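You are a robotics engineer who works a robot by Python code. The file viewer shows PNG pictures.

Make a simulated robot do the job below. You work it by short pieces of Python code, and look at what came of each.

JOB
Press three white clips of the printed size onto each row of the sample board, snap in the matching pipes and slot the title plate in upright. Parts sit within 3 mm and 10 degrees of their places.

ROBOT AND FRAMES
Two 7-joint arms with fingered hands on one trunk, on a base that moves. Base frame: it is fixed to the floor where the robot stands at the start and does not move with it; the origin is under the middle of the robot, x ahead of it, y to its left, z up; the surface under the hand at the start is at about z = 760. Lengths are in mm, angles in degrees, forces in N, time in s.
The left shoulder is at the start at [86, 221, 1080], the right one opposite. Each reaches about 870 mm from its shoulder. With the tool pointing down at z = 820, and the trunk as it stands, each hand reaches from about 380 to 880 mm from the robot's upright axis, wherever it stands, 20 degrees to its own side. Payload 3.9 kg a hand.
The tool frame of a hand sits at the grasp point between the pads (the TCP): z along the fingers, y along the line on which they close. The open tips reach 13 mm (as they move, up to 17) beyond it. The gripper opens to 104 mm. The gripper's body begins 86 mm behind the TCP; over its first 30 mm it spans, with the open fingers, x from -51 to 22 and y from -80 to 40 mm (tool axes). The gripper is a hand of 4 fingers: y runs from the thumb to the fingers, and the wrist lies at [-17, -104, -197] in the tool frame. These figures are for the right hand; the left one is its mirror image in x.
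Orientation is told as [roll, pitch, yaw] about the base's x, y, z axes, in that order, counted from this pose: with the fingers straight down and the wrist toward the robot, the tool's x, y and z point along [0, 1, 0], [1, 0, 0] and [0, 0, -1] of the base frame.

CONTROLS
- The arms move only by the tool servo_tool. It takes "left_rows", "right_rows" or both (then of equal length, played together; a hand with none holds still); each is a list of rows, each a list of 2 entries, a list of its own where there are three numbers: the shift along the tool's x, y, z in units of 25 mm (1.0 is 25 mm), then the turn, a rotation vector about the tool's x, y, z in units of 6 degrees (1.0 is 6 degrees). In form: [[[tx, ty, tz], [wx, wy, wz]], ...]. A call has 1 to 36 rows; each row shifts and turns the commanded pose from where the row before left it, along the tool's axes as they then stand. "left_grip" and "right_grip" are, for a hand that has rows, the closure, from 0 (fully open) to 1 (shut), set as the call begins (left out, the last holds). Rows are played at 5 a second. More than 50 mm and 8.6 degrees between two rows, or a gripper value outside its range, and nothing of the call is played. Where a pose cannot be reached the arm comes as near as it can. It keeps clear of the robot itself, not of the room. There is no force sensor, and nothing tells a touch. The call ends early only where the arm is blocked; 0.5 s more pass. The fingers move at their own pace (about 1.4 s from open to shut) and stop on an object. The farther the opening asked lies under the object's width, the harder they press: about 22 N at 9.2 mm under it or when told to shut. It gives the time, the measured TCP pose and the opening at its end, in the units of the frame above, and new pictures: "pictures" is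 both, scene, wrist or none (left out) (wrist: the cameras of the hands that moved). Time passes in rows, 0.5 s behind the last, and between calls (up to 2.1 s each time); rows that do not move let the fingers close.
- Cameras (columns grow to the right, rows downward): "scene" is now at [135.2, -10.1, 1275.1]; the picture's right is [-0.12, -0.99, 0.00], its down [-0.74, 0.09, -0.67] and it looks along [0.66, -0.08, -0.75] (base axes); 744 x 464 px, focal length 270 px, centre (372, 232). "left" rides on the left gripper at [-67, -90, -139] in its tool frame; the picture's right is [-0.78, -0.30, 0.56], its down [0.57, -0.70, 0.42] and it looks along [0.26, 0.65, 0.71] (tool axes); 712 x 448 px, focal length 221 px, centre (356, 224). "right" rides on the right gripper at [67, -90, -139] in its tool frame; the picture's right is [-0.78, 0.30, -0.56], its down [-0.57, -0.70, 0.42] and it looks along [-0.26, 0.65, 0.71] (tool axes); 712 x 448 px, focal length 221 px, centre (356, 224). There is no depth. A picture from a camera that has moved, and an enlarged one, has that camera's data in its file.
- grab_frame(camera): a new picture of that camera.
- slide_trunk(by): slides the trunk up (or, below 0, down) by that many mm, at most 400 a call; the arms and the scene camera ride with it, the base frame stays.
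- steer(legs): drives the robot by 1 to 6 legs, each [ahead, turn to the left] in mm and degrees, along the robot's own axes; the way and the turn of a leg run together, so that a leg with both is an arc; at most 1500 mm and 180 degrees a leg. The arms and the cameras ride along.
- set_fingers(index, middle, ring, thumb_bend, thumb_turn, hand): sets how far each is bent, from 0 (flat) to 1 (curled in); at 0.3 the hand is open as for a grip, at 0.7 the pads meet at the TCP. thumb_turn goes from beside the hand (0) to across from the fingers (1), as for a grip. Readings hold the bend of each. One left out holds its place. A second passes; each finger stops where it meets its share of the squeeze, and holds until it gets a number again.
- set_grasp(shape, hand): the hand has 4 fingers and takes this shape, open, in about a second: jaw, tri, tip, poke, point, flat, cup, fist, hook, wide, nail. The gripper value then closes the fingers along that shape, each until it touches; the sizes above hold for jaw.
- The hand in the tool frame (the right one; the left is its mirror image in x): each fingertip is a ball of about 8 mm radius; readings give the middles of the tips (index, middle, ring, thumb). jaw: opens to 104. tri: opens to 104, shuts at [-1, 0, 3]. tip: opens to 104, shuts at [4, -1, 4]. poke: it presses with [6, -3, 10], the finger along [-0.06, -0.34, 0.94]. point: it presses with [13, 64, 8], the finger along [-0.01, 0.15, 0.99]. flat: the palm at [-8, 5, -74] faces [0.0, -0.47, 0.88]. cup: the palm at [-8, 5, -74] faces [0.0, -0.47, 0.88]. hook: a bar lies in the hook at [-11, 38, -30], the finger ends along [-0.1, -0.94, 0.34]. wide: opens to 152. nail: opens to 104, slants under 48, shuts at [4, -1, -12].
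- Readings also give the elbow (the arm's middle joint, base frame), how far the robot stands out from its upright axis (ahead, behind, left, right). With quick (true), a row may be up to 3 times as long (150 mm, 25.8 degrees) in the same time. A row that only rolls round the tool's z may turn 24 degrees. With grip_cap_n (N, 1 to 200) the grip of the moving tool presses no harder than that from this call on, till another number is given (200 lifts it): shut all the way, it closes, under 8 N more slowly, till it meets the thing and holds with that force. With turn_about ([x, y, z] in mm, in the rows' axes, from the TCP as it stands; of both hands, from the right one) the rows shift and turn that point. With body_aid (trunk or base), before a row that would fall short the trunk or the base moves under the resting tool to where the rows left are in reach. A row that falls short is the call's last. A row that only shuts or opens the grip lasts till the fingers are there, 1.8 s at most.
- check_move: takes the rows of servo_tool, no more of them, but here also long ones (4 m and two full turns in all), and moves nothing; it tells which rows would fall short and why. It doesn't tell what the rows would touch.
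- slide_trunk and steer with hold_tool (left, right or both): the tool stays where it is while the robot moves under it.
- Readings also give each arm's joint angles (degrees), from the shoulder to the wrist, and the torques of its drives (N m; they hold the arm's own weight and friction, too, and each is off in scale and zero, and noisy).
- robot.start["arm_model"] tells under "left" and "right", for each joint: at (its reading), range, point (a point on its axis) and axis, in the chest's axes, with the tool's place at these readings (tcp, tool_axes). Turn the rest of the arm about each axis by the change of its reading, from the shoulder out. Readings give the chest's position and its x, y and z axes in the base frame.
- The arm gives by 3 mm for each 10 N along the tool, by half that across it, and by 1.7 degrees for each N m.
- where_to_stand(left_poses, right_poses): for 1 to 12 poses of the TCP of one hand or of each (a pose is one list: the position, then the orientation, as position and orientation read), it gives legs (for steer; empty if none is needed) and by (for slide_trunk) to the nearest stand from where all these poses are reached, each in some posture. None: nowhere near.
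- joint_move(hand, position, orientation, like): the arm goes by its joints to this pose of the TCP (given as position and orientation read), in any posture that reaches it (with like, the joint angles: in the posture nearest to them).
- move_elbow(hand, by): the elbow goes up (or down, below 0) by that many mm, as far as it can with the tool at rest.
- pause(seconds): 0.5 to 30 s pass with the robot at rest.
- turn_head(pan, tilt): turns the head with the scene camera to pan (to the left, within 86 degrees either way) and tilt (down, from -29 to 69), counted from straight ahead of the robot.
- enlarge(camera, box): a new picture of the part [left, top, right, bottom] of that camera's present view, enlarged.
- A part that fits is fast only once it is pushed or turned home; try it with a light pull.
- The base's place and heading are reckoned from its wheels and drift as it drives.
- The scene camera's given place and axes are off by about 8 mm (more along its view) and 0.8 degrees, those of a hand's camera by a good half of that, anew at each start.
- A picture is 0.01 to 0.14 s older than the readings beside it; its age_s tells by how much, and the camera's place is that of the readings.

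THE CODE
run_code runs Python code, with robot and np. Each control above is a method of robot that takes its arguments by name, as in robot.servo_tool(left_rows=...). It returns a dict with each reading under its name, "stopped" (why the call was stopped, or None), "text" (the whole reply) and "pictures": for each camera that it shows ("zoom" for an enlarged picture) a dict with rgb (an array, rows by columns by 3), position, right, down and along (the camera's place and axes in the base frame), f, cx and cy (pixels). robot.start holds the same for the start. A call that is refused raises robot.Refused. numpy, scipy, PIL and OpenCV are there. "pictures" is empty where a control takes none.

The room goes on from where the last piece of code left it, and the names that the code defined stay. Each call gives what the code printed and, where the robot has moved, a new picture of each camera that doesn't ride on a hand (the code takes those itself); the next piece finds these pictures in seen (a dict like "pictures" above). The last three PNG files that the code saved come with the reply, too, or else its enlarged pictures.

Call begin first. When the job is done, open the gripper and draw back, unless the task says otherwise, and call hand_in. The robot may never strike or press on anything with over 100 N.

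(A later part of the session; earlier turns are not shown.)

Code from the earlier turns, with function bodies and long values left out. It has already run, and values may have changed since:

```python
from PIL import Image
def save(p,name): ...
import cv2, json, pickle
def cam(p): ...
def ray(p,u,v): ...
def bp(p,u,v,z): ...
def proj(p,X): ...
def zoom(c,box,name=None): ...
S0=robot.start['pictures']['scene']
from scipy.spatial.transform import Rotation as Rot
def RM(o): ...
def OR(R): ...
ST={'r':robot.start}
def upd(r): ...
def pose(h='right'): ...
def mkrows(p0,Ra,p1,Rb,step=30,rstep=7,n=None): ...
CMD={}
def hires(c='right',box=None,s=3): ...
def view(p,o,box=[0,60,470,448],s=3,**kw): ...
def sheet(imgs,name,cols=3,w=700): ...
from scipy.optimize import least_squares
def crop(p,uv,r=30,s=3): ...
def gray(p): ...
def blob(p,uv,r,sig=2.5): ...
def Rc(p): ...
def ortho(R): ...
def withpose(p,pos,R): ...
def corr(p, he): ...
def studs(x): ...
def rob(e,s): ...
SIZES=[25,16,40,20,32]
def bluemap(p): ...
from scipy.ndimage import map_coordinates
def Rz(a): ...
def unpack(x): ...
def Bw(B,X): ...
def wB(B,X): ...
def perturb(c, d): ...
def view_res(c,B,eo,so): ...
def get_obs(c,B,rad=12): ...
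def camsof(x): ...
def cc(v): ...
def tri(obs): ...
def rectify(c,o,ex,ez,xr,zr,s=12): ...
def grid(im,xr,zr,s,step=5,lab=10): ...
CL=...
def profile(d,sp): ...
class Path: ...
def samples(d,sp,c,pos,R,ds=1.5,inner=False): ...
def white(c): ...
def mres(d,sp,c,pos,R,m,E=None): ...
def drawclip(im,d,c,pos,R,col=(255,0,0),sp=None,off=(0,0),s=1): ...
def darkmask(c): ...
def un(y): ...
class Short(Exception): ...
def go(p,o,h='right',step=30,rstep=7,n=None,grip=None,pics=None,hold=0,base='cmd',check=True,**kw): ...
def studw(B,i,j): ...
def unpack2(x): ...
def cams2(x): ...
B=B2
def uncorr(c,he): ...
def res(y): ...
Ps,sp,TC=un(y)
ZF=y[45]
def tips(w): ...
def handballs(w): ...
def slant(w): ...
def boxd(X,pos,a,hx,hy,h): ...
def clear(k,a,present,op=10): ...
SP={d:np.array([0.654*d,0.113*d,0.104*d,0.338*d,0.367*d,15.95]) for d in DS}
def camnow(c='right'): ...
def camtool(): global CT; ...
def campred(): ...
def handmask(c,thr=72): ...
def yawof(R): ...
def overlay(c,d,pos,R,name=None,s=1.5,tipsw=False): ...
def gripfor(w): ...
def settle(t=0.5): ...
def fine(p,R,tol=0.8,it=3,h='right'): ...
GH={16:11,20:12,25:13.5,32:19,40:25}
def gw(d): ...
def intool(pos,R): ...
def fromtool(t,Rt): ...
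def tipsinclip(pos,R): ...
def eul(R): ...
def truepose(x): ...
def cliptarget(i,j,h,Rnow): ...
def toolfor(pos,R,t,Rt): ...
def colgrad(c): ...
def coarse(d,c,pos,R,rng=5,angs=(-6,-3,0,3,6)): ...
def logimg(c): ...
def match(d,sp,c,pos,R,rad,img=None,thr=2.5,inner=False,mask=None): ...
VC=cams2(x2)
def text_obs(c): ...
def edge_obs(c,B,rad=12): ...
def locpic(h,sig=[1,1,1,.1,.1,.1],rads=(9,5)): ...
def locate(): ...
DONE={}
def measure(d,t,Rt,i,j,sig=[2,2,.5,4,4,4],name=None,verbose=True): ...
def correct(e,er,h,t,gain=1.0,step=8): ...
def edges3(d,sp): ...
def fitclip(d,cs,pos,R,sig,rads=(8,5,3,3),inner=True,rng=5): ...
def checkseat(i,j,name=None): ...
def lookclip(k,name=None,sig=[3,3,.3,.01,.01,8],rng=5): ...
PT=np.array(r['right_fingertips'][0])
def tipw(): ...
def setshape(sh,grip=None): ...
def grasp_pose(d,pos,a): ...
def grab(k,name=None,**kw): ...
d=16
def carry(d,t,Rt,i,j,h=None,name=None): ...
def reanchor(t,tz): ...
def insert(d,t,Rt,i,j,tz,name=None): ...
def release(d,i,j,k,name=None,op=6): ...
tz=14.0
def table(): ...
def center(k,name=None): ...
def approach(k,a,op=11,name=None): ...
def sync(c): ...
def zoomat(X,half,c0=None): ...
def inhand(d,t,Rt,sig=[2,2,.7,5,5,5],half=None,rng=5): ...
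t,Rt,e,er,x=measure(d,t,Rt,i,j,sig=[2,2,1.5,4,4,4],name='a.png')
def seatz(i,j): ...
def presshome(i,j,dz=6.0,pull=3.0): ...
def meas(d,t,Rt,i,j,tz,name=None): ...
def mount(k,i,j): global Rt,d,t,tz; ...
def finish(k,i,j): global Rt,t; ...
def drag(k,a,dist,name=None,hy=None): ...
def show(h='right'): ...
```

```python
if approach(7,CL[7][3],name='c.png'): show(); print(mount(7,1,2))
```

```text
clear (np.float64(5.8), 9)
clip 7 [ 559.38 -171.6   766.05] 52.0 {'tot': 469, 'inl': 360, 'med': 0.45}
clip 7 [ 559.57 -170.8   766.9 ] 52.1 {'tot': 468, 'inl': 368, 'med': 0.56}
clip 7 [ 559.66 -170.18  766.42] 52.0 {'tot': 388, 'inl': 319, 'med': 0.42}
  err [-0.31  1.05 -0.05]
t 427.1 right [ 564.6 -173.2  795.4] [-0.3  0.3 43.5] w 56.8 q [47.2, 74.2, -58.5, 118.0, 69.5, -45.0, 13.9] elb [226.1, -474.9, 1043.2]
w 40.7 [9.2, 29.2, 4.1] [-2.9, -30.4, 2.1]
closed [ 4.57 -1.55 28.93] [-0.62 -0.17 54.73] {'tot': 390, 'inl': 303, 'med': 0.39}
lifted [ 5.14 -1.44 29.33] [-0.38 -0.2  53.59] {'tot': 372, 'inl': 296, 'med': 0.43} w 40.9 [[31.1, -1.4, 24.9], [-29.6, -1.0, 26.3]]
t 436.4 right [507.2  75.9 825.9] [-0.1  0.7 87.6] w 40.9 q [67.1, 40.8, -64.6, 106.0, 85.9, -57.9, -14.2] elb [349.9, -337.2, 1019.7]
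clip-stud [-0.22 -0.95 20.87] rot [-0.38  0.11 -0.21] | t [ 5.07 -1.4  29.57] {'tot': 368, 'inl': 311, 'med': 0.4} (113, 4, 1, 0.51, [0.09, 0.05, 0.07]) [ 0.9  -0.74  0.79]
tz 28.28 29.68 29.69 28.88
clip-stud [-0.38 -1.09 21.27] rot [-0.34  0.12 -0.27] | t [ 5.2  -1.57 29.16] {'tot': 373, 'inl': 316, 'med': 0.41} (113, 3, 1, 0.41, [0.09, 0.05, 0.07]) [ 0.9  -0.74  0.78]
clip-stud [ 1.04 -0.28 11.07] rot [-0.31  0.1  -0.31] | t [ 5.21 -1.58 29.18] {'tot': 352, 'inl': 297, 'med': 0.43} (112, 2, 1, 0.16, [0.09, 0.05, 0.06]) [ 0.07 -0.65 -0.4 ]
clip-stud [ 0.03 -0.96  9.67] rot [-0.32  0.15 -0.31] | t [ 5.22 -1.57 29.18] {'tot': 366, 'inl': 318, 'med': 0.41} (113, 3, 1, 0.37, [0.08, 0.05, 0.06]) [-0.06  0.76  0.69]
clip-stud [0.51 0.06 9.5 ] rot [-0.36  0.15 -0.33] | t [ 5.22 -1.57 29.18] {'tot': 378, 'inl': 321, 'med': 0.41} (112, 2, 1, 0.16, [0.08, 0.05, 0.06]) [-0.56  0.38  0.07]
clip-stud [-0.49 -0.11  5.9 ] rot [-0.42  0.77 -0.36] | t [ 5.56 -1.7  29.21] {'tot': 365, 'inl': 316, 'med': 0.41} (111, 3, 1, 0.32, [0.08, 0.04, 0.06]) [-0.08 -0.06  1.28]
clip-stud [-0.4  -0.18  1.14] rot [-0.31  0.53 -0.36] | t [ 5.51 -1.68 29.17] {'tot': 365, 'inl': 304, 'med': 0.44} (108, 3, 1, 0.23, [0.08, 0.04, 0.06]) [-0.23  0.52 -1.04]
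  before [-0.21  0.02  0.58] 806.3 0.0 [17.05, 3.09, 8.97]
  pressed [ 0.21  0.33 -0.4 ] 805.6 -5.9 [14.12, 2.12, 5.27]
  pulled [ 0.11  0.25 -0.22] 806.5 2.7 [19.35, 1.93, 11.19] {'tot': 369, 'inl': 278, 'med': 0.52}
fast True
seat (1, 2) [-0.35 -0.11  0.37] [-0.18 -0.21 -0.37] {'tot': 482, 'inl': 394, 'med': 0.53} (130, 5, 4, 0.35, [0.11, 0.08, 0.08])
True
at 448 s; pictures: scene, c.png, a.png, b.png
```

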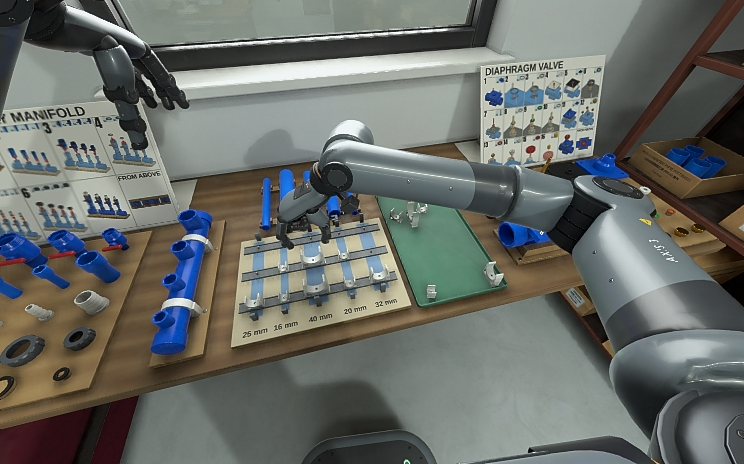

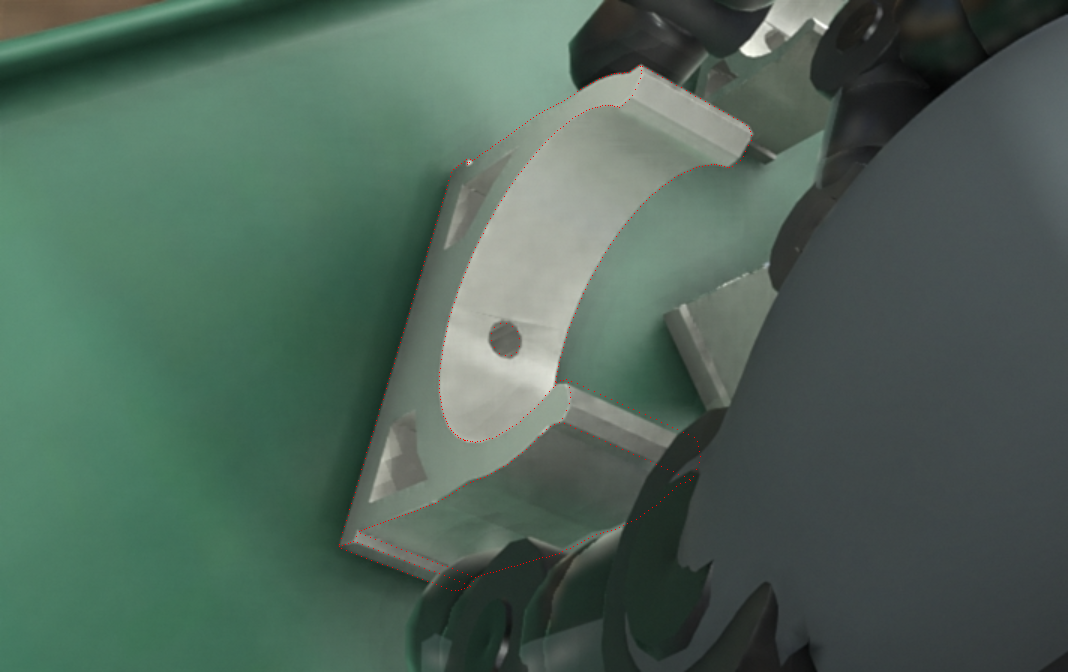

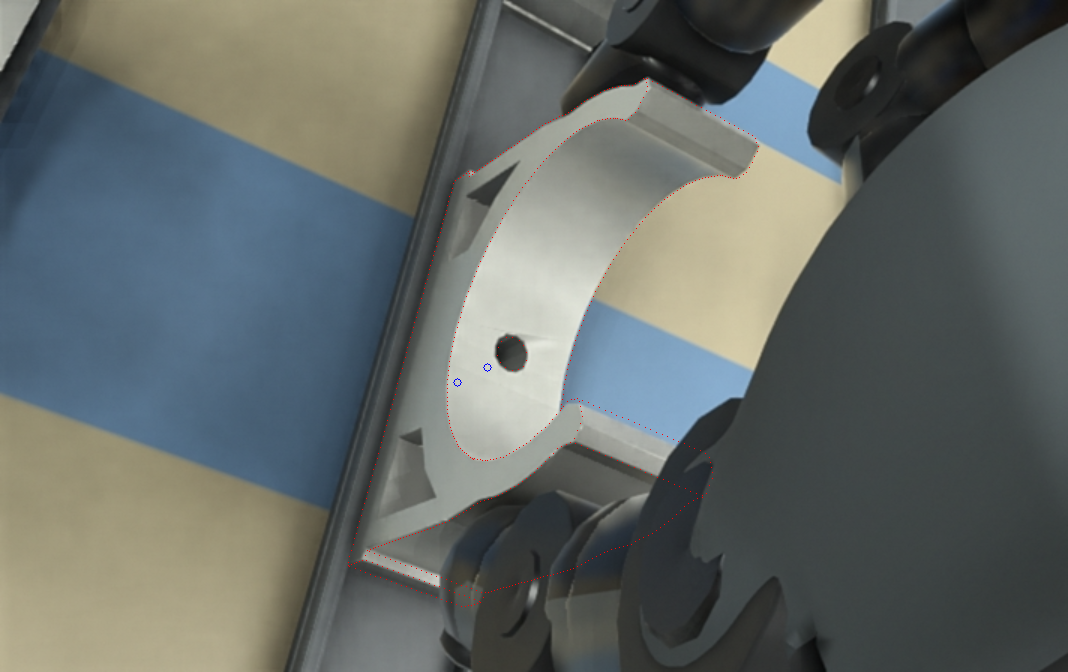

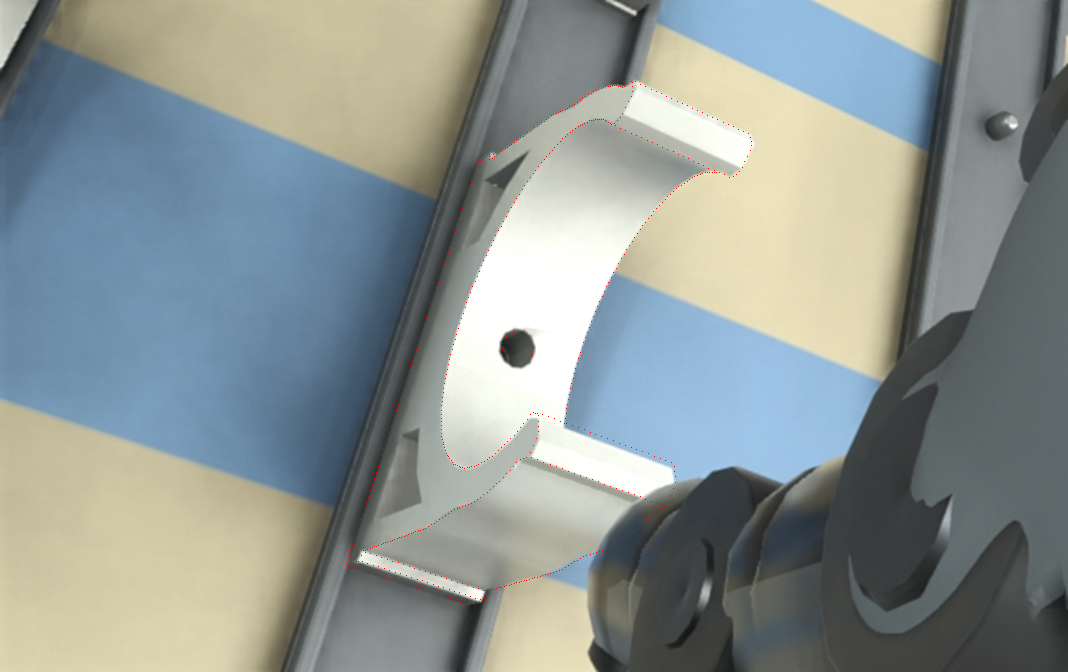

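```python
go(CMD['right'][0]+[0,0,30],CMD['right'][1])
def reach(p,R,h='right',via=None):
    p0,Ra=CMD[h]; R=RM(R) if np.ndim(R)==1 else R
    rows=mkrows(p0,Ra,p,R,n=14) if via is None else mkrows(p0,Ra,via,R,n=12)+mkrows(np.array(via,float),R,p,R,n=6)
    return robot.check_move(**{h+'_rows':rows})['text'].split('\n')[0][:420]
pg,Rg=grasp_pose(32,[CL[13][1],CL[13][2],ZF],CL[13][3]+180); msg=reach(pg,Rg,via=[pg[0],pg[1],875]); print(msg)
if msg.startswith('every'):
    if approach(13,CL[13][3]+180,name='c.png'): show(); print(mount(13,1,4))
```

```text
right hand would fall short: row 12, 16 (row 12: the arm is stretched; short by 29.0 mm and 1.0 degrees; no clear posture reaches the last pose from here; it does with the base 100.0 mm ahead and 0.0 to the left; it does with the tool turned by [6.0, -29.0, 0.0] degrees about the base axes; with body_aid the robot looks for a place from which the rows are in reach)
at 448 s; pictures: scene
```

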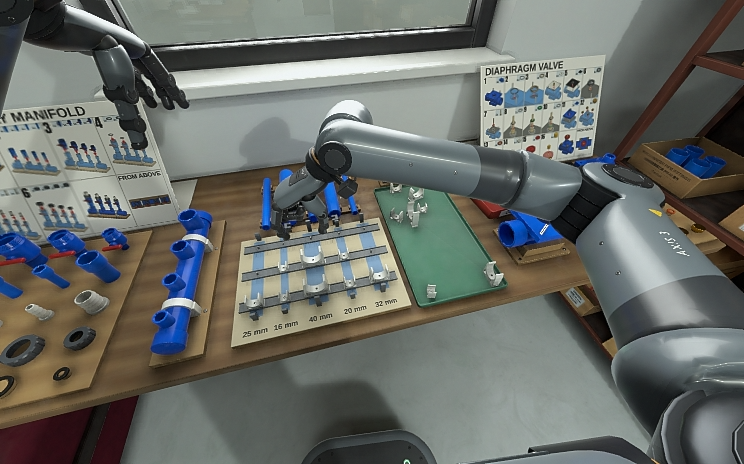

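```python
go([520,-120,890],[0,0,50])
r=upd(robot.slide_trunk(by=140)); show(); print(r['chest position'])
CMD['right']=(CMD['right'][0]+[0,0,140],CMD['right'][1])
go([500,-200,890],[0,0,20]); settle(); show(); print(ST['r']['chest position'])
pg,Rg=grasp_pose(32,[CL[4][1],CL[4][2],ZF],CL[4][3]); print(reach(pg,Rg,via=[pg[0],pg[1],875]))
```

```text
t 452.3 right [ 518.4 -124.3 1028.8] [-0.2  0.3 50. ] w 55.4 q [56.8, 79.4, -53.9, 129.6, 80.7, -53.1, 15.9] elb [227.4, -473.6, 1223.4]
[0.7, 0.6, 1209.7]
t 454.5 right [ 498.1 -205.2  889.6] [-0.1  0.1 19.9] w 55.4 q [30.8, 82.6, -59.0, 131.5, 34.2, -45.8, 56.5] elb [168.0, -497.6, 1175.7]
[0.2, 0.6, 1209.8]
every row is in reach
at 454 s; pictures: scene
```

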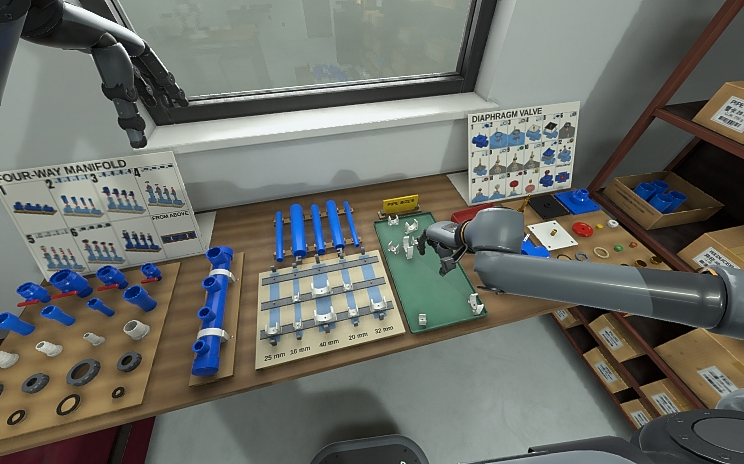

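```python
kk=1410/900
print(tri([(TC[0],(750*kk,428*kk)),(S0,(506.5,235))]))
print('top',tri([(TC[0],(775*kk,430*kk)),(S0,(505,222))]))
print('plate corner',tri([(TC[0],(825*kk,328*kk)),(S0,(511,207))]))
pg,Rg=grasp_pose(32,[CL[4][1],CL[4][2],ZF],CL[4][3]); hb=handballs(48); X=pg+hb[:,:3]@Rg.T; print(X[np.argmin(X[:,1])], X[X[:,1]<-335])
go([pg[0],pg[1],900],Rg); settle(); show(); save(cc(hires('right',[200,150,712,448],2)),'a.png')
```

```text
(array([ 501.99, -367.37,  816.63]), [22.0, 3.4])
top (array([ 492.91, -336.38,  870.6 ]), [19.3, 2.4])
plate corner (array([ 560.28, -390.62,  844.16]), [8.4, 1.4])
[ 460.1  -351.85  827.32] [[ 460.1  -351.85  827.32]
 [ 453.13 -351.15  827.12]
 [ 446.17 -350.46  826.92]
 [ 439.2  -349.76  826.72]
 [ 432.23 -349.07  826.52]
 [ 425.26 -348.37  826.32]]
t 456.4 right [ 426.7 -322.3  900.5] [-0.3  0.1 -4.1] w 55.4 q [10.4, 112.1, -52.6, 141.0, 15.9, -36.4, 95.5] elb [91.1, -499.9, 1302.3]
at 456 s; pictures: scene, a.png
```

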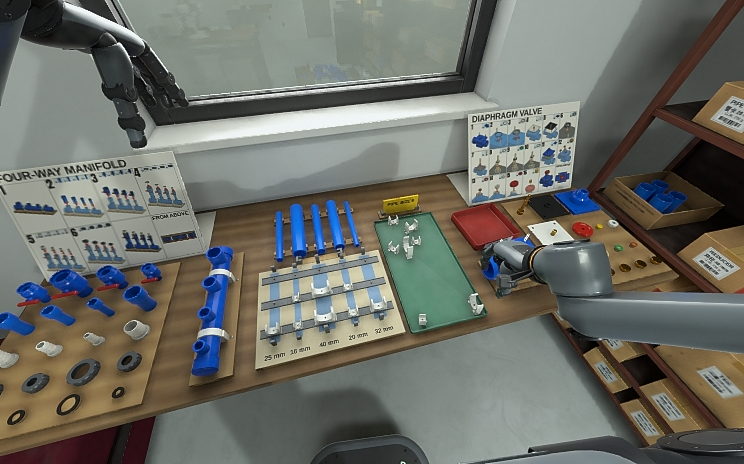

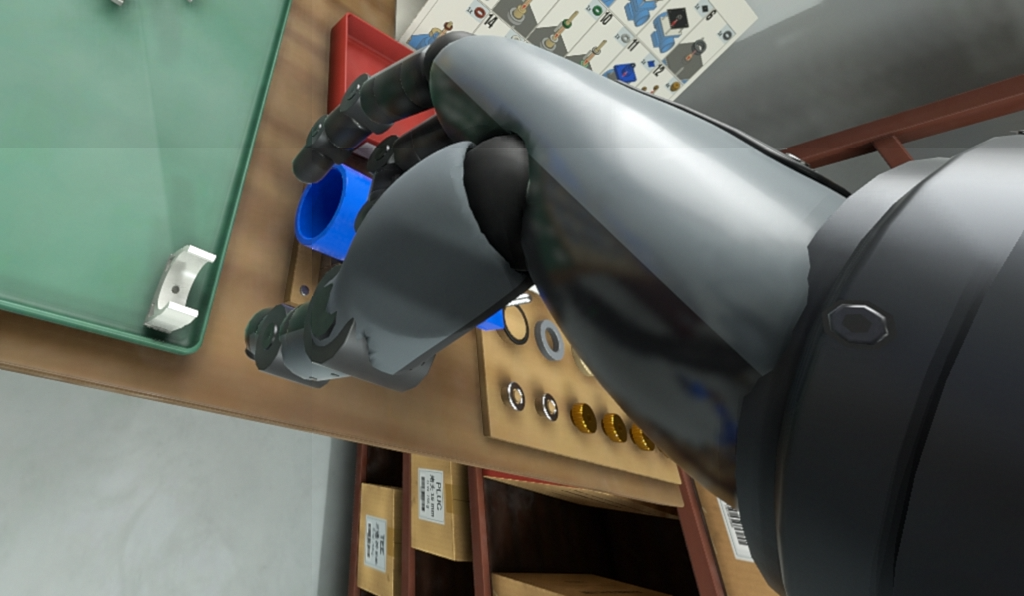

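```python
h=cc(hires('right',[200,150,456,300],2))
X,er_=tri([(h,(318,208)),(TC[0],(750*kk,428*kk))]); print(X,er_)
ex=Rz(7.6)[:,0]
ims=[grid(rectify(c,X,ex,[0,0,1],(-60,60),(-60,60),4),(-60,60),(-60,60),4,10,20) for c in (h,TC[0],S0)]
Image.fromarray(np.hstack(ims)).save('a.png')
```

```text
[ 500.98 -369.21  820.2 ] [5.6, 11.3]
at 456 s; pictures: a.png
```

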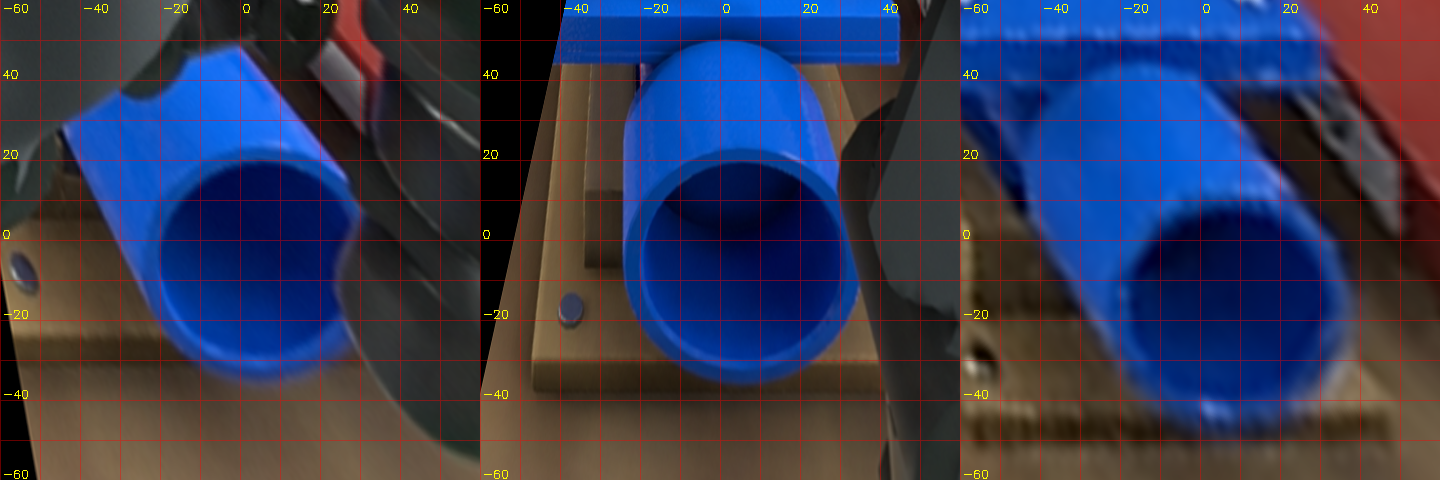

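```python
GH[32]=21
if approach(4,CL[4][3],op=10,name='c.png'): show(); print(mount(4,1,4))
show()
```

```text
clear (np.float64(3.1), 'rim')
clip 4 [ 426.19 -313.4   766.2 ] 5.4 {'tot': 415, 'inl': 346, 'med': 0.52}
clip 4 [ 426.45 -312.35  766.41] 5.5 {'tot': 395, 'inl': 315, 'med': 0.48}
clip 4 [ 425.71 -312.48  766.29] 5.4 {'tot': 371, 'inl': 292, 'med': 0.56}
clip 4 [ 426.51 -312.68  766.04] 5.1 {'tot': 305, 'inl': 205, 'med': 0.7}
  err [ 0.13  1.24 -1.19]
clip 4 [ 425.54 -312.93  766.62] 5.5 {'tot': 315, 'inl': 242, 'med': 0.48}
  err [ 0.46  0.06 -2.61]
clip 4 [ 425.36 -313.82  766.08] 5.2 {'tot': 320, 'inl': 237, 'med': 0.7}
  err [-0.35  0.44  0.62]
t 463.3 right [ 426.4 -318.7  790.7] [-0.3 -0.  -4.1] w 45.4 q [7.7, 89.5, -60.1, 126.0, 0.7, -40.3, 94.2] elb [101.7, -508.4, 1183.9]
w 32.9 [8.6, 22.9, 3.8] [-3.0, -25.0, 2.1]
closed [ 3.23 -1.57 24.35] [-1.02 -0.28  9.94] {'tot': 318, 'inl': 230, 'med': 0.56}
lifted [ 5.11 -1.68 24.7 ] [-0.03 -0.63  5.92] {'tot': 335, 'inl': 258, 'med': 0.51} w 33.3 [[25.1, -0.7, 20.6], [-24.6, -0.3, 22.7]]
t 473.6 right [523.9 -55.9 823.3] [-0.5  0.7 87.4] w 32.3 q [55.3, 52.3, -72.0, 101.0, 92.2, -45.8, -38.4] elb [299.8, -398.2, 1132.0]
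clip-stud [-0.06 -1.95 20.24] rot [-1.82  0.06 -0.07] | t [ 4.59 -2.48 26.71] {'tot': 330, 'inl': 227, 'med': 0.61} (84, 1, 1, 0.44, [0.11, 0.07, 0.21]) [-1.13 -0.34 -0.95]
tz 23.6 25.01 28.16 25.15
clip-stud [-0.55 -2.31 21.4 ] rot [-1.7   0.07 -0.26] | t [ 4.99 -2.93 25.56] {'tot': 337, 'inl': 195, 'med': 0.68} (84, 1, 1, 0.44, [0.11, 0.07, 0.21]) [-1.13 -0.35 -0.95]
clip-stud [-0.23 -0.1  11.16] rot [-0.22  0.16 -0.09] | t [ 5.05 -2.9  25.49] {'tot': 321, 'inl': 193, 'med': 0.66} (82, 0, 1, 0.28, [0.1, 0.08, 0.2]) [ 0.82 -0.53 -0.14]
clip-stud [ 0.23  0.12 10.05] rot [-0.42  3.25 -0.05] | t [ 6.3  -3.05 25.61] {'tot': 324, 'inl': 202, 'med': 0.68} (84, 0, 1, 0.28, [0.1, 0.08, 0.19]) [ 0.57 -0.13  0.59]
clip-stud [-1.15 -0.31  2.48] rot [0.47 7.18 1.54] | t [ 6.62 -3.44 25.37] {'tot': 334, 'inl': 242, 'med': 0.63} (80, 2, 1, 0.5, [0.09, 0.08, 0.18]) [1.05 0.15 0.09]
BLOCKED?
False
t 476.5 right [525.  -55.1 803.9] [-0.5 -0.7 87.2] w 32.1 q [53.2, 50.4, -71.7, 97.8, 93.2, -44.2, -41.8] elb [295.9, -392.5, 1118.4]
at 477 s; pictures: scene, c.png, a.png
```

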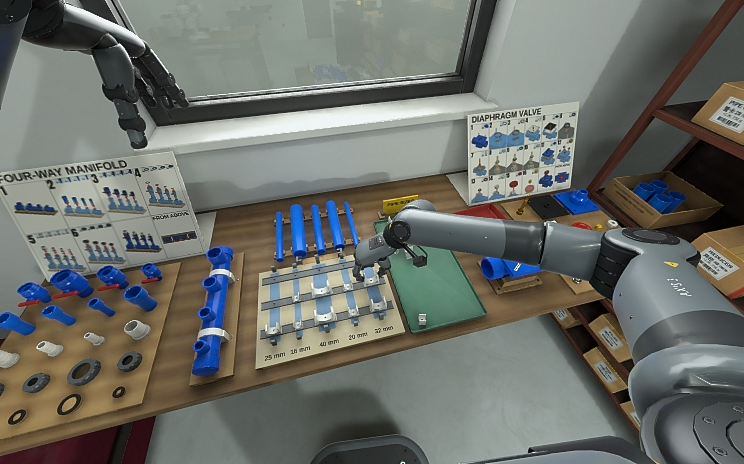

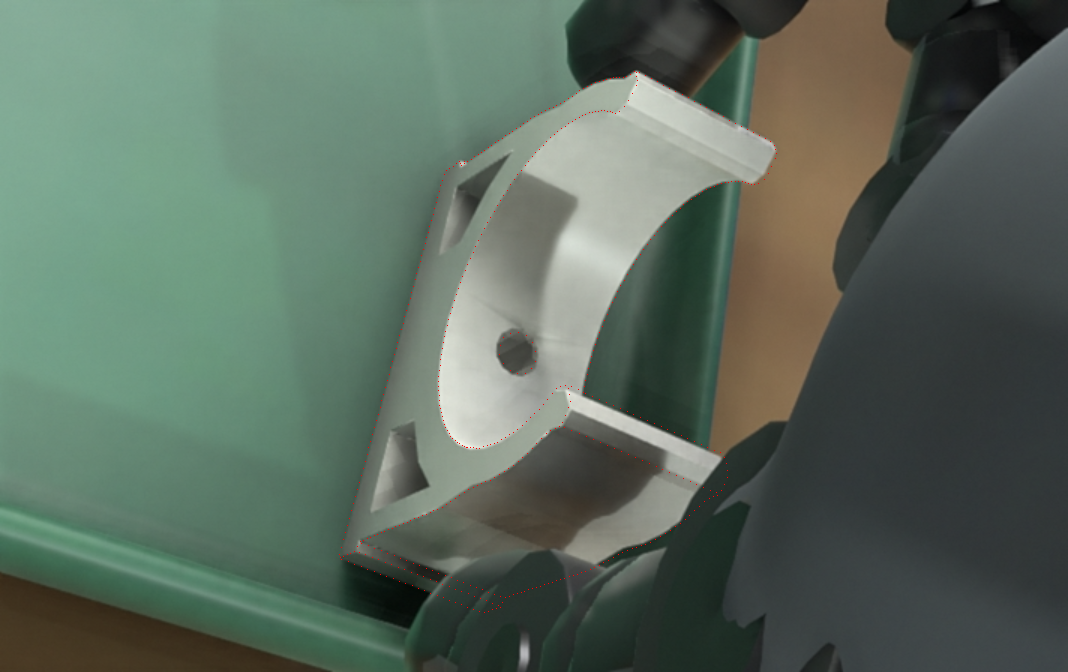

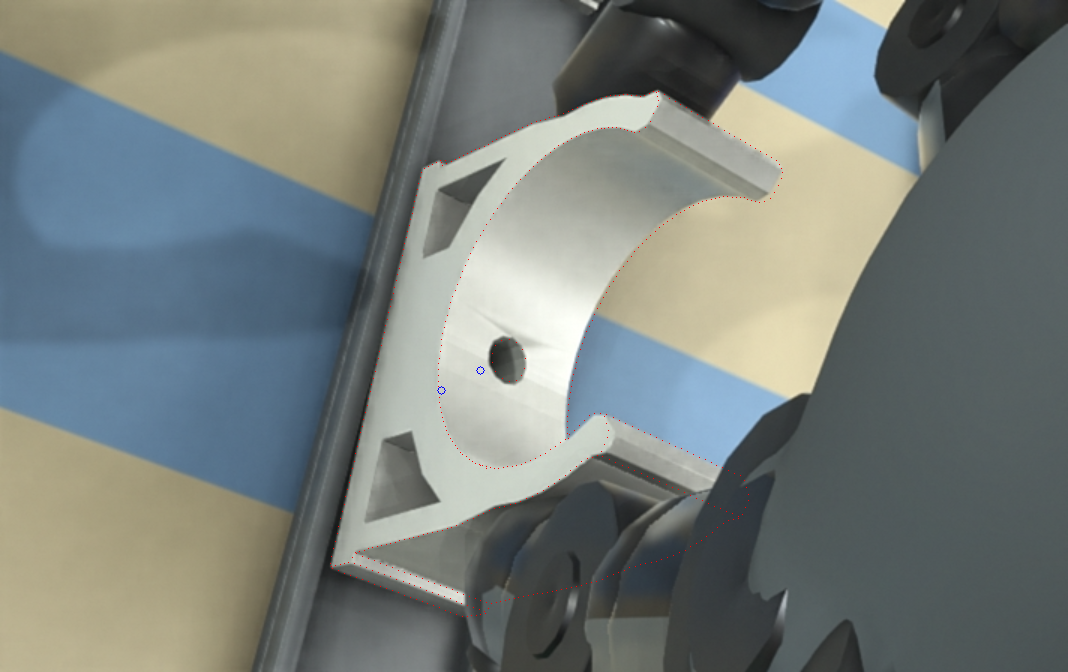

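```python
SP[32]=np.array([20.72,3.5,3.25,10.55,11.55,16.0])
i,j=1,4
def straighten(i,j):
    global t,Rt
    for n in range(4):
        t,Rt,e,er,x=measure(d,t,Rt,i,j,sig=[2,2,1.0,4,4,4],name='a.png')
        if abs(er[1])<2.5 and abs(er[2])<2: return True,e
        dx=-np.radians(er[1])*(GH[d]-3)*0.9
        p,Ra=CMD['right']; dR=Rz(-er[2]*0.6*(abs(er[2])>1)); cp_=p+Ra@t
        go(cp_+B['R']@[dx,0,0]-dR@Ra@t,dR@Ra,n=1,hold=3)
    return False,e
ok,e=straighten(i,j)
if ok and e[2]<3:
    ok=presshome(i,j); print('fast',ok)
    if ok: release(d,i,j,4,'b.png')
```

```text
clip-stud [-1.34 -0.65  2.69] rot [-0.52  8.1   1.84] | t [ 6.76 -3.81 25.16] {'tot': 353, 'inl': 257, 'med': 0.51} (80, 2, 1, 0.49, [0.09, 0.08, 0.18]) [1.06 0.14 0.1 ]
clip-stud [-1.3  -0.48  2.45] rot [-0.33  7.68  1.82] | t [ 6.07 -3.62 25.19] {'tot': 325, 'inl': 240, 'med': 0.51} (79, 1, 1, 0.33, [0.09, 0.08, 0.19]) [0.5  0.8  0.07]
clip-stud [-2.6  -1.1   2.89] rot [0.38 3.39 2.54] | t [ 4.36 -3.5  24.22] {'tot': 312, 'inl': 127, 'med': 1.05} (80, 1, 1, 0.39, [0.09, 0.08, 0.18]) [ 0.19  0.15 -0.07]
clip-stud [-1.05 -0.88  1.66] rot [-0.5   0.24  1.36] | t [ 2.82 -2.91 25.43] {'tot': 322, 'inl': 212, 'med': 0.53} (80, 1, 1, 0.42, [0.09, 0.07, 0.16]) [-0.11  0.6   0.66]
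  before [-0.44 -0.17  0.6 ] 803.1 -5.3 [12.09, 3.42, 4.21]
  pressed [-0.56 -0.38  0.91] 802.9 -7.3 [9.83, 3.2, 2.19]
  pulled [-0.35 -0.04  0.59] 804.2 2.2 [16.36, 4.04, 8.29] {'tot': 318, 'inl': 181, 'med': 0.59}
fast True
seat (1, 4) [-0.88 -0.67  1.4 ] [-0.43  0.38  1.46] {'tot': 409, 'inl': 253, 'med': 0.56} (107, 1, 3, 0.28, [0.12, 0.07, 0.22])
at 486 s; pictures: scene, a.png, b.png
```

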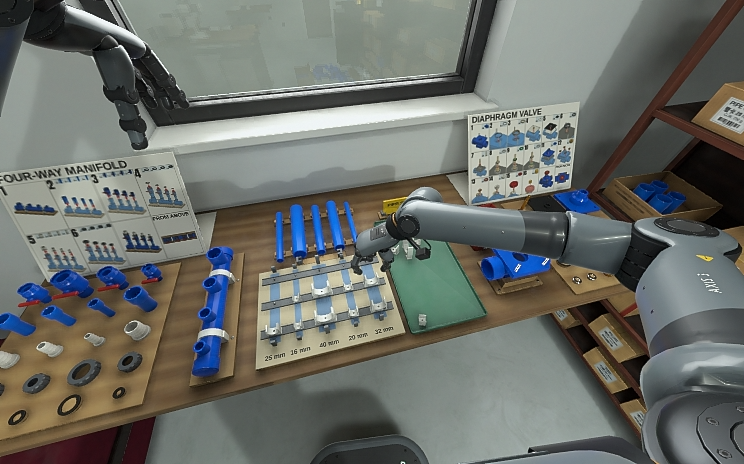

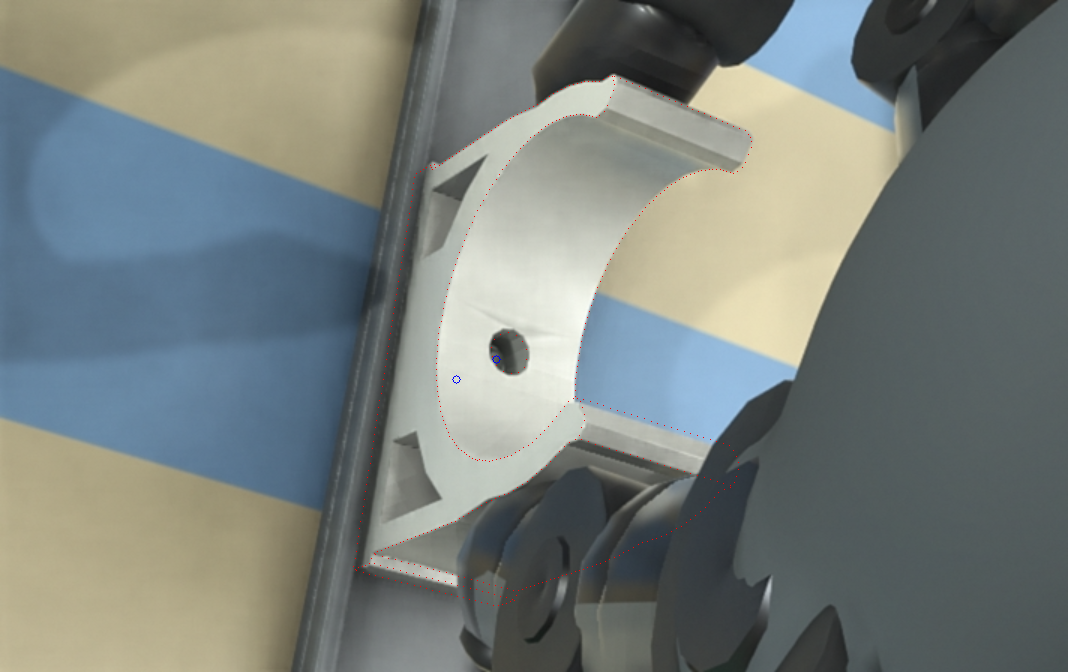

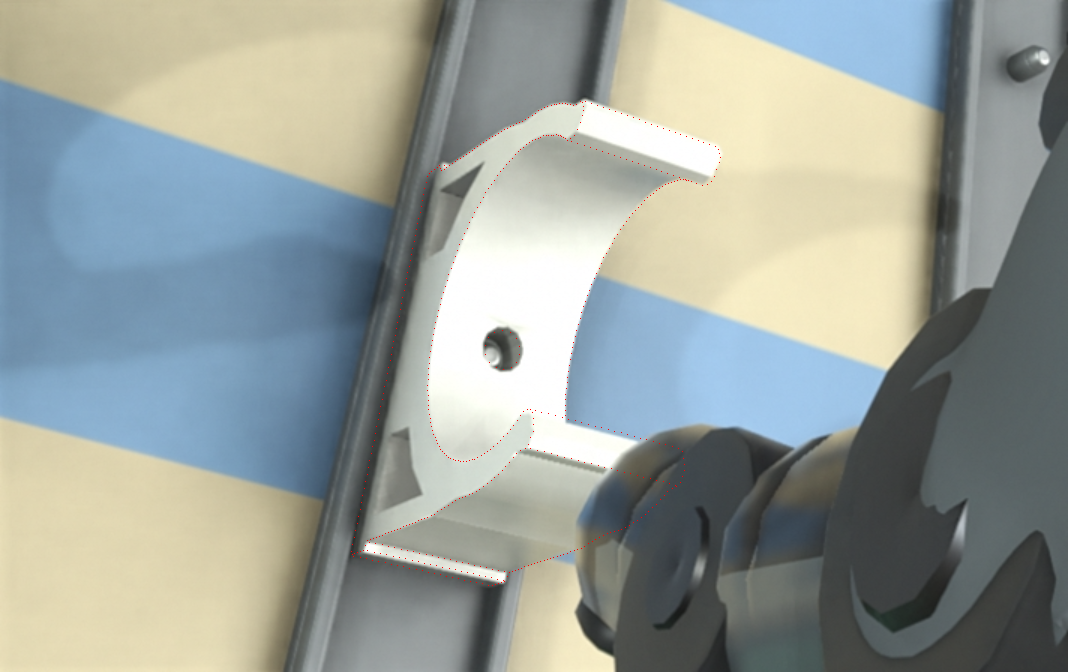

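```python
go(CMD['right'][0]+[0,0,50],CMD['right'][1])
W_=[]
for p,o in [([640,-20,900],[0,0,10]),([720,60,900],[0,-10,0]),([720,-100,900],[0,-10,0]),([740,-230,900],[0,-10,10])]:
    m=reach(p,o)
    if not m.startswith('every'): print(p,m); continue
    W_.append(cc(view(p,o,box=[0,40,470,448])))
sheet([v['rgb'] for v in W_],'a.png',2,900)
```

```text
t 490.8 right [638.5 -24.6 899.5] [-0.2  0.3  9.8] w 45.9 q [57.7, 38.6, -69.0, 95.4, 34.4, -65.5, 65.2] elb [325.3, -337.9, 1110.5]
t 493.1 right [716.6  53.9 897.8] [-0.2 -9.9 -0.3] w 45.9 q [64.9, 17.4, -73.1, 66.6, 21.8, -61.9, 78.0] elb [353.7, -229.7, 1103.4]
t 495.9 right [ 718.9 -105.3  902.2] [-0.2 -9.9 -0.3] w 45.9 q [56.2, 41.6, -68.8, 85.2, 23.8, -56.2, 72.4] elb [322.2, -351.3, 1111.4]
t 498.4 right [ 739.7 -235.3  899.7] [-0.4 -9.8  9.8] w 45.9 q [55.1, 56.2, -68.8, 82.3, 42.4, -35.6, 49.1] elb [291.9, -413.9, 1142.3]
at 498 s; pictures: scene, a.png
```

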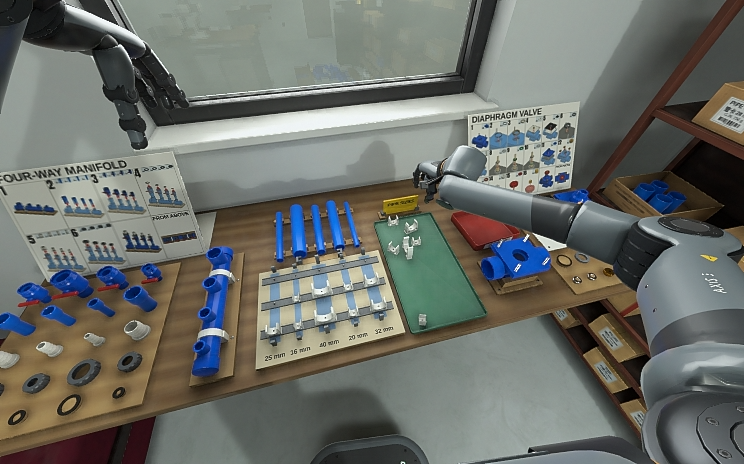

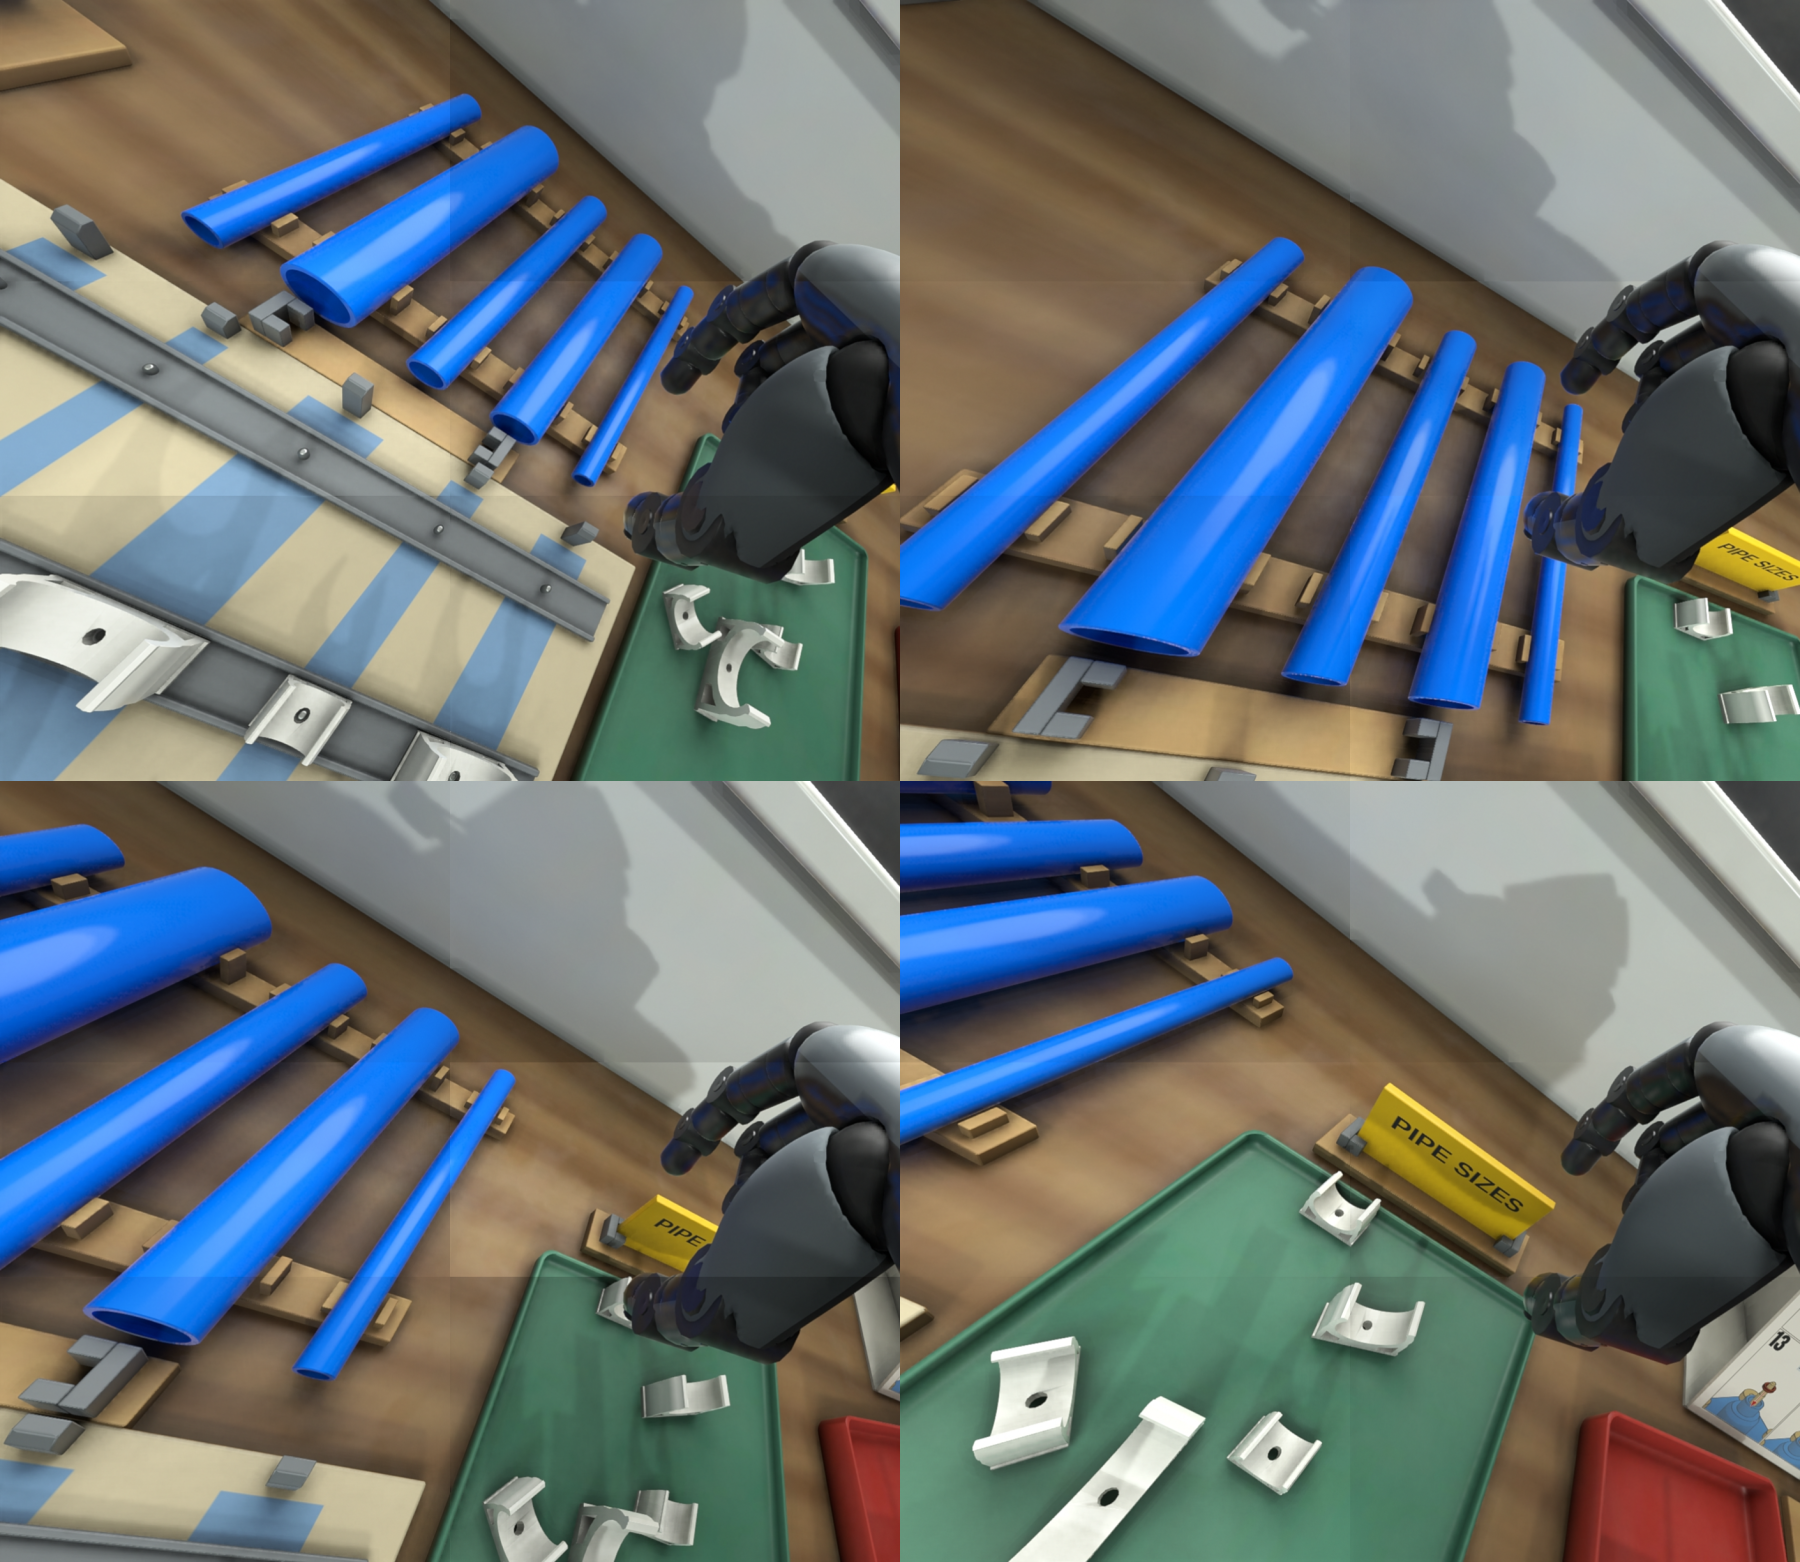

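```python
WC=[]
for w in W_:
    x,c,li=locpic(w); print(x,li); WC.append(c if li[0]>10 else w)
near0=[(500,238),(663,310),(805,403),(920,462),(1008,522)]; near1=[(201,229),(318,295),(427,375),(515,428),(584,478)]
def bluepix(c):
    if 'bp' not in c:
        a=cv2.GaussianBlur(np.asarray(c['rgb']).astype(np.float32),(0,0),0.8); c['bp']=np.clip((a[...,2]-np.maximum(a[...,0],0.75*a[...,1]))/(a.max(2)+25),-0.0,0.5)
    return c['bp']
def pipe_samples(c,cen,ax,r,L):
    """silhouette points as (s, angle) in a frame that sticks to the axis"""
    e1=np.cross([0,0,1.],ax); e1/=np.linalg.norm(e1); e2=np.cross(ax,e1); o=c['position']-cen
    ph=np.arctan2(o@e2,o@e1); D=np.hypot(o@e1,o@e2); da=np.arccos(min(r/D,1)); out=[]
    for s in np.linspace(-.48,.48,33):
        for sg in(-1,1): out.append((s,ph+sg*da,0))
    for s in(-.5,.5):
        facing=(o@ax-s*L)*np.sign(s)>0
        for u in np.linspace(-.9,.9,11): out.append((s,ph+np.pi+u*(np.pi-da) if facing else ph+u*da,1))
    return np.array(out)
def pipe_pts(sm,cen,ax,r,L):
    e1=np.cross([0,0,1.],ax); e1/=np.linalg.norm(e1); e2=np.cross(ax,e1); rad=np.outer(np.cos(sm[:,1]),e1)+np.outer(np.sin(sm[:,1]),e2)
    tan=np.where(sm[:,2:3]>0,np.cross(ax,rad),ax)
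    return cen+np.outer(sm[:,0]*L,ax)+r*rad,tan,rad+np.outer(np.sign(sm[:,0])*sm[:,2],ax)
def axof(yaw,pit): return np.array([np.cos(np.radians(yaw))*np.cos(np.radians(pit)),np.sin(np.radians(yaw))*np.cos(np.radians(pit)),np.sin(np.radians(pit))])
def fitpipe(cs,q,sig,rads=(16,8,4)):
    """q=(x,y,z,yaw,pitch,r,L)"""
    q0=np.array(q,float); q=q0.copy(); sig=np.array(sig,float); P=lambda q:(q[:3],axof(q[3],q[4]),q[5],q[6])
    for rad in rads:
        Ms=[]
        for c in cs:
            g=bluepix(c); H,W=g.shape; sm=pipe_samples(c,*P(q)); X,tn,no=pipe_pts(sm,*P(q)); fr=(X-c['position'])@c['along']>20
            uv=proj(c,X); t_=proj(c,X+tn*.3)-uv; t_/=np.linalg.norm(t_,axis=1)[:,None]; n=np.stack([t_[:,1],-t_[:,0]],1); n*=np.sign(((proj(c,X+no*.3)-uv)*n).sum(1))[:,None]
            ok=fr&(uv[:,0]>rad+5)&(uv[:,0]<W-rad-5)&(uv[:,1]>rad+5)&(uv[:,1]<H-rad-5)
            if 'mask' in c: ok&=~c['mask'][np.clip(uv[:,1].astype(int),0,H-1),np.clip(uv[:,0].astype(int),0,W-1)]
            if ok.sum()<3: continue
            sm,uv,n=sm[ok],uv[ok],n[ok]; ts=np.arange(-rad-2,rad+2.01,.5)
            prof=map_coordinates(g,[uv[:,1:2]-.5+ts*n[:,1:2],uv[:,0:1]-.5+ts*n[:,0:1]],order=1,mode='nearest'); gr=cv2.blur(-np.gradient(prof,axis=1)*2,(3,1))
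            i=np.clip((gr*np.exp(-.5*(ts/rad)**2)).argmax(1),1,len(ts)-2); ar=np.arange(len(i)); a,b,c_=gr[ar,i-1],gr[ar,i],gr[ar,i+1]; off=np.clip(.5*(a-c_)/(a-2*b+c_-1e-9),-1,1)*.5; good=b>0.025
            if good.sum(): Ms.append((c,sm[good],(uv+n*(ts[i]+off)[:,None])[good],n[good]))
        E=lambda q:np.concatenate([((proj(c,pipe_pts(sm,*P(q))[0])-uv)*n).sum(1) for c,sm,uv,n in Ms])
        q=least_squares(lambda q:np.concatenate([rob(E(q),max(1,rad/4))*.6,(q-q0)/sig]),q).x
    e=E(q); ne=int(np.concatenate([m[1][:,2] for m in Ms])[abs(e)<2].sum())
    return q,dict(n=len(e),inl=int((abs(e)<2).sum()),ends=ne,med=round(float(np.median(abs(e))),2))
def drawpipe(im,c,q,s=1):
    P=(q[:3],axof(q[3],q[4]),q[5],q[6]); X=pipe_pts(pipe_samples(c,*P),*P)[0]
    for u,x_ in zip(proj(c,X)*s,X):
        if (x_-c['position'])@c['along']>20 and abs(u).max()<1e4: cv2.circle(im,(int(u[0]),int(u[1])),2,(255,0,0),-1)
PIPE={}
for n,dd in enumerate([20,40,25,32,16]):
    X,er_=tri([(VC[0],near0[n]),(WC[0],np.array(near1[n])*kk),]); X=bp(WC[0],*(np.array(near1[n])*kk),768+dd/2)
    q=np.array([*(X+axof(7.6,0)*100),7.6,0,dd/2,200])
    q,info=fitpipe(WC[:3]+[VC[0],VC[1],VC[10],VC[11]],q,[8,8,8,3,1,3,5],rads=(20,12,6,4)); PIPE[dd]=q; print(dd,q,wB(B,q[:3]),info)
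ims=[]
for c in WC[:2]:
    im=c['rgb'].copy(); [drawpipe(im,c,q) for q in PIPE.values()]; ims.append(im)
sheet(ims,'a.png',2,900)
```

```text
[ 0.88 -1.13  0.51 -0.01 -0.    0.03] (86, 4, 0, 0.28, [0.23, 0.14, 0.2])
[0. 0. 0. 0. 0. 0.] (0, 0, 0, 0.0, [1.0, 1.0, 1.0])
[ 1.08  0.43 -0.05  0.01 -0.03 -0.  ] (9, 0, 0, 0.31, [0.26, 0.32, 0.7])
[0. 0. 0. 0. 0. 0.] (0, 0, 0, 0.0, [1.0, 1.0, 1.0])
20 [720.78 211.95 782.37   7.55   0.2   10.04 198.39] [235.55 106.56   8.37] {'n': 503, 'inl': 474, 'ends': 123, 'med': 0.4}
40 [728.83 153.38 792.15   7.6    0.    20.07 198.86] [235.76  47.44  18.15] {'n': 541, 'inl': 512, 'ends': 117, 'med': 0.45}
25 [737.1   92.58 784.66   7.59   0.18  12.41 199.29] [235.91 -13.92  10.66] {'n': 593, 'inl': 581, 'ends': 136, 'med': 0.51}
32 [745.05  37.51 787.57   7.58   0.16  16.07 199.69] [236.49 -69.56  13.57] {'n': 565, 'inl': 487, 'ends': 111, 'med': 0.61}
16 [752.39 -15.33 779.29   7.57   0.1    8.07 199.53] [ 236.77 -122.91    5.29] {'n': 516, 'inl': 476, 'ends': 118, 'med': 0.44}
at 498 s; pictures: a.png
```

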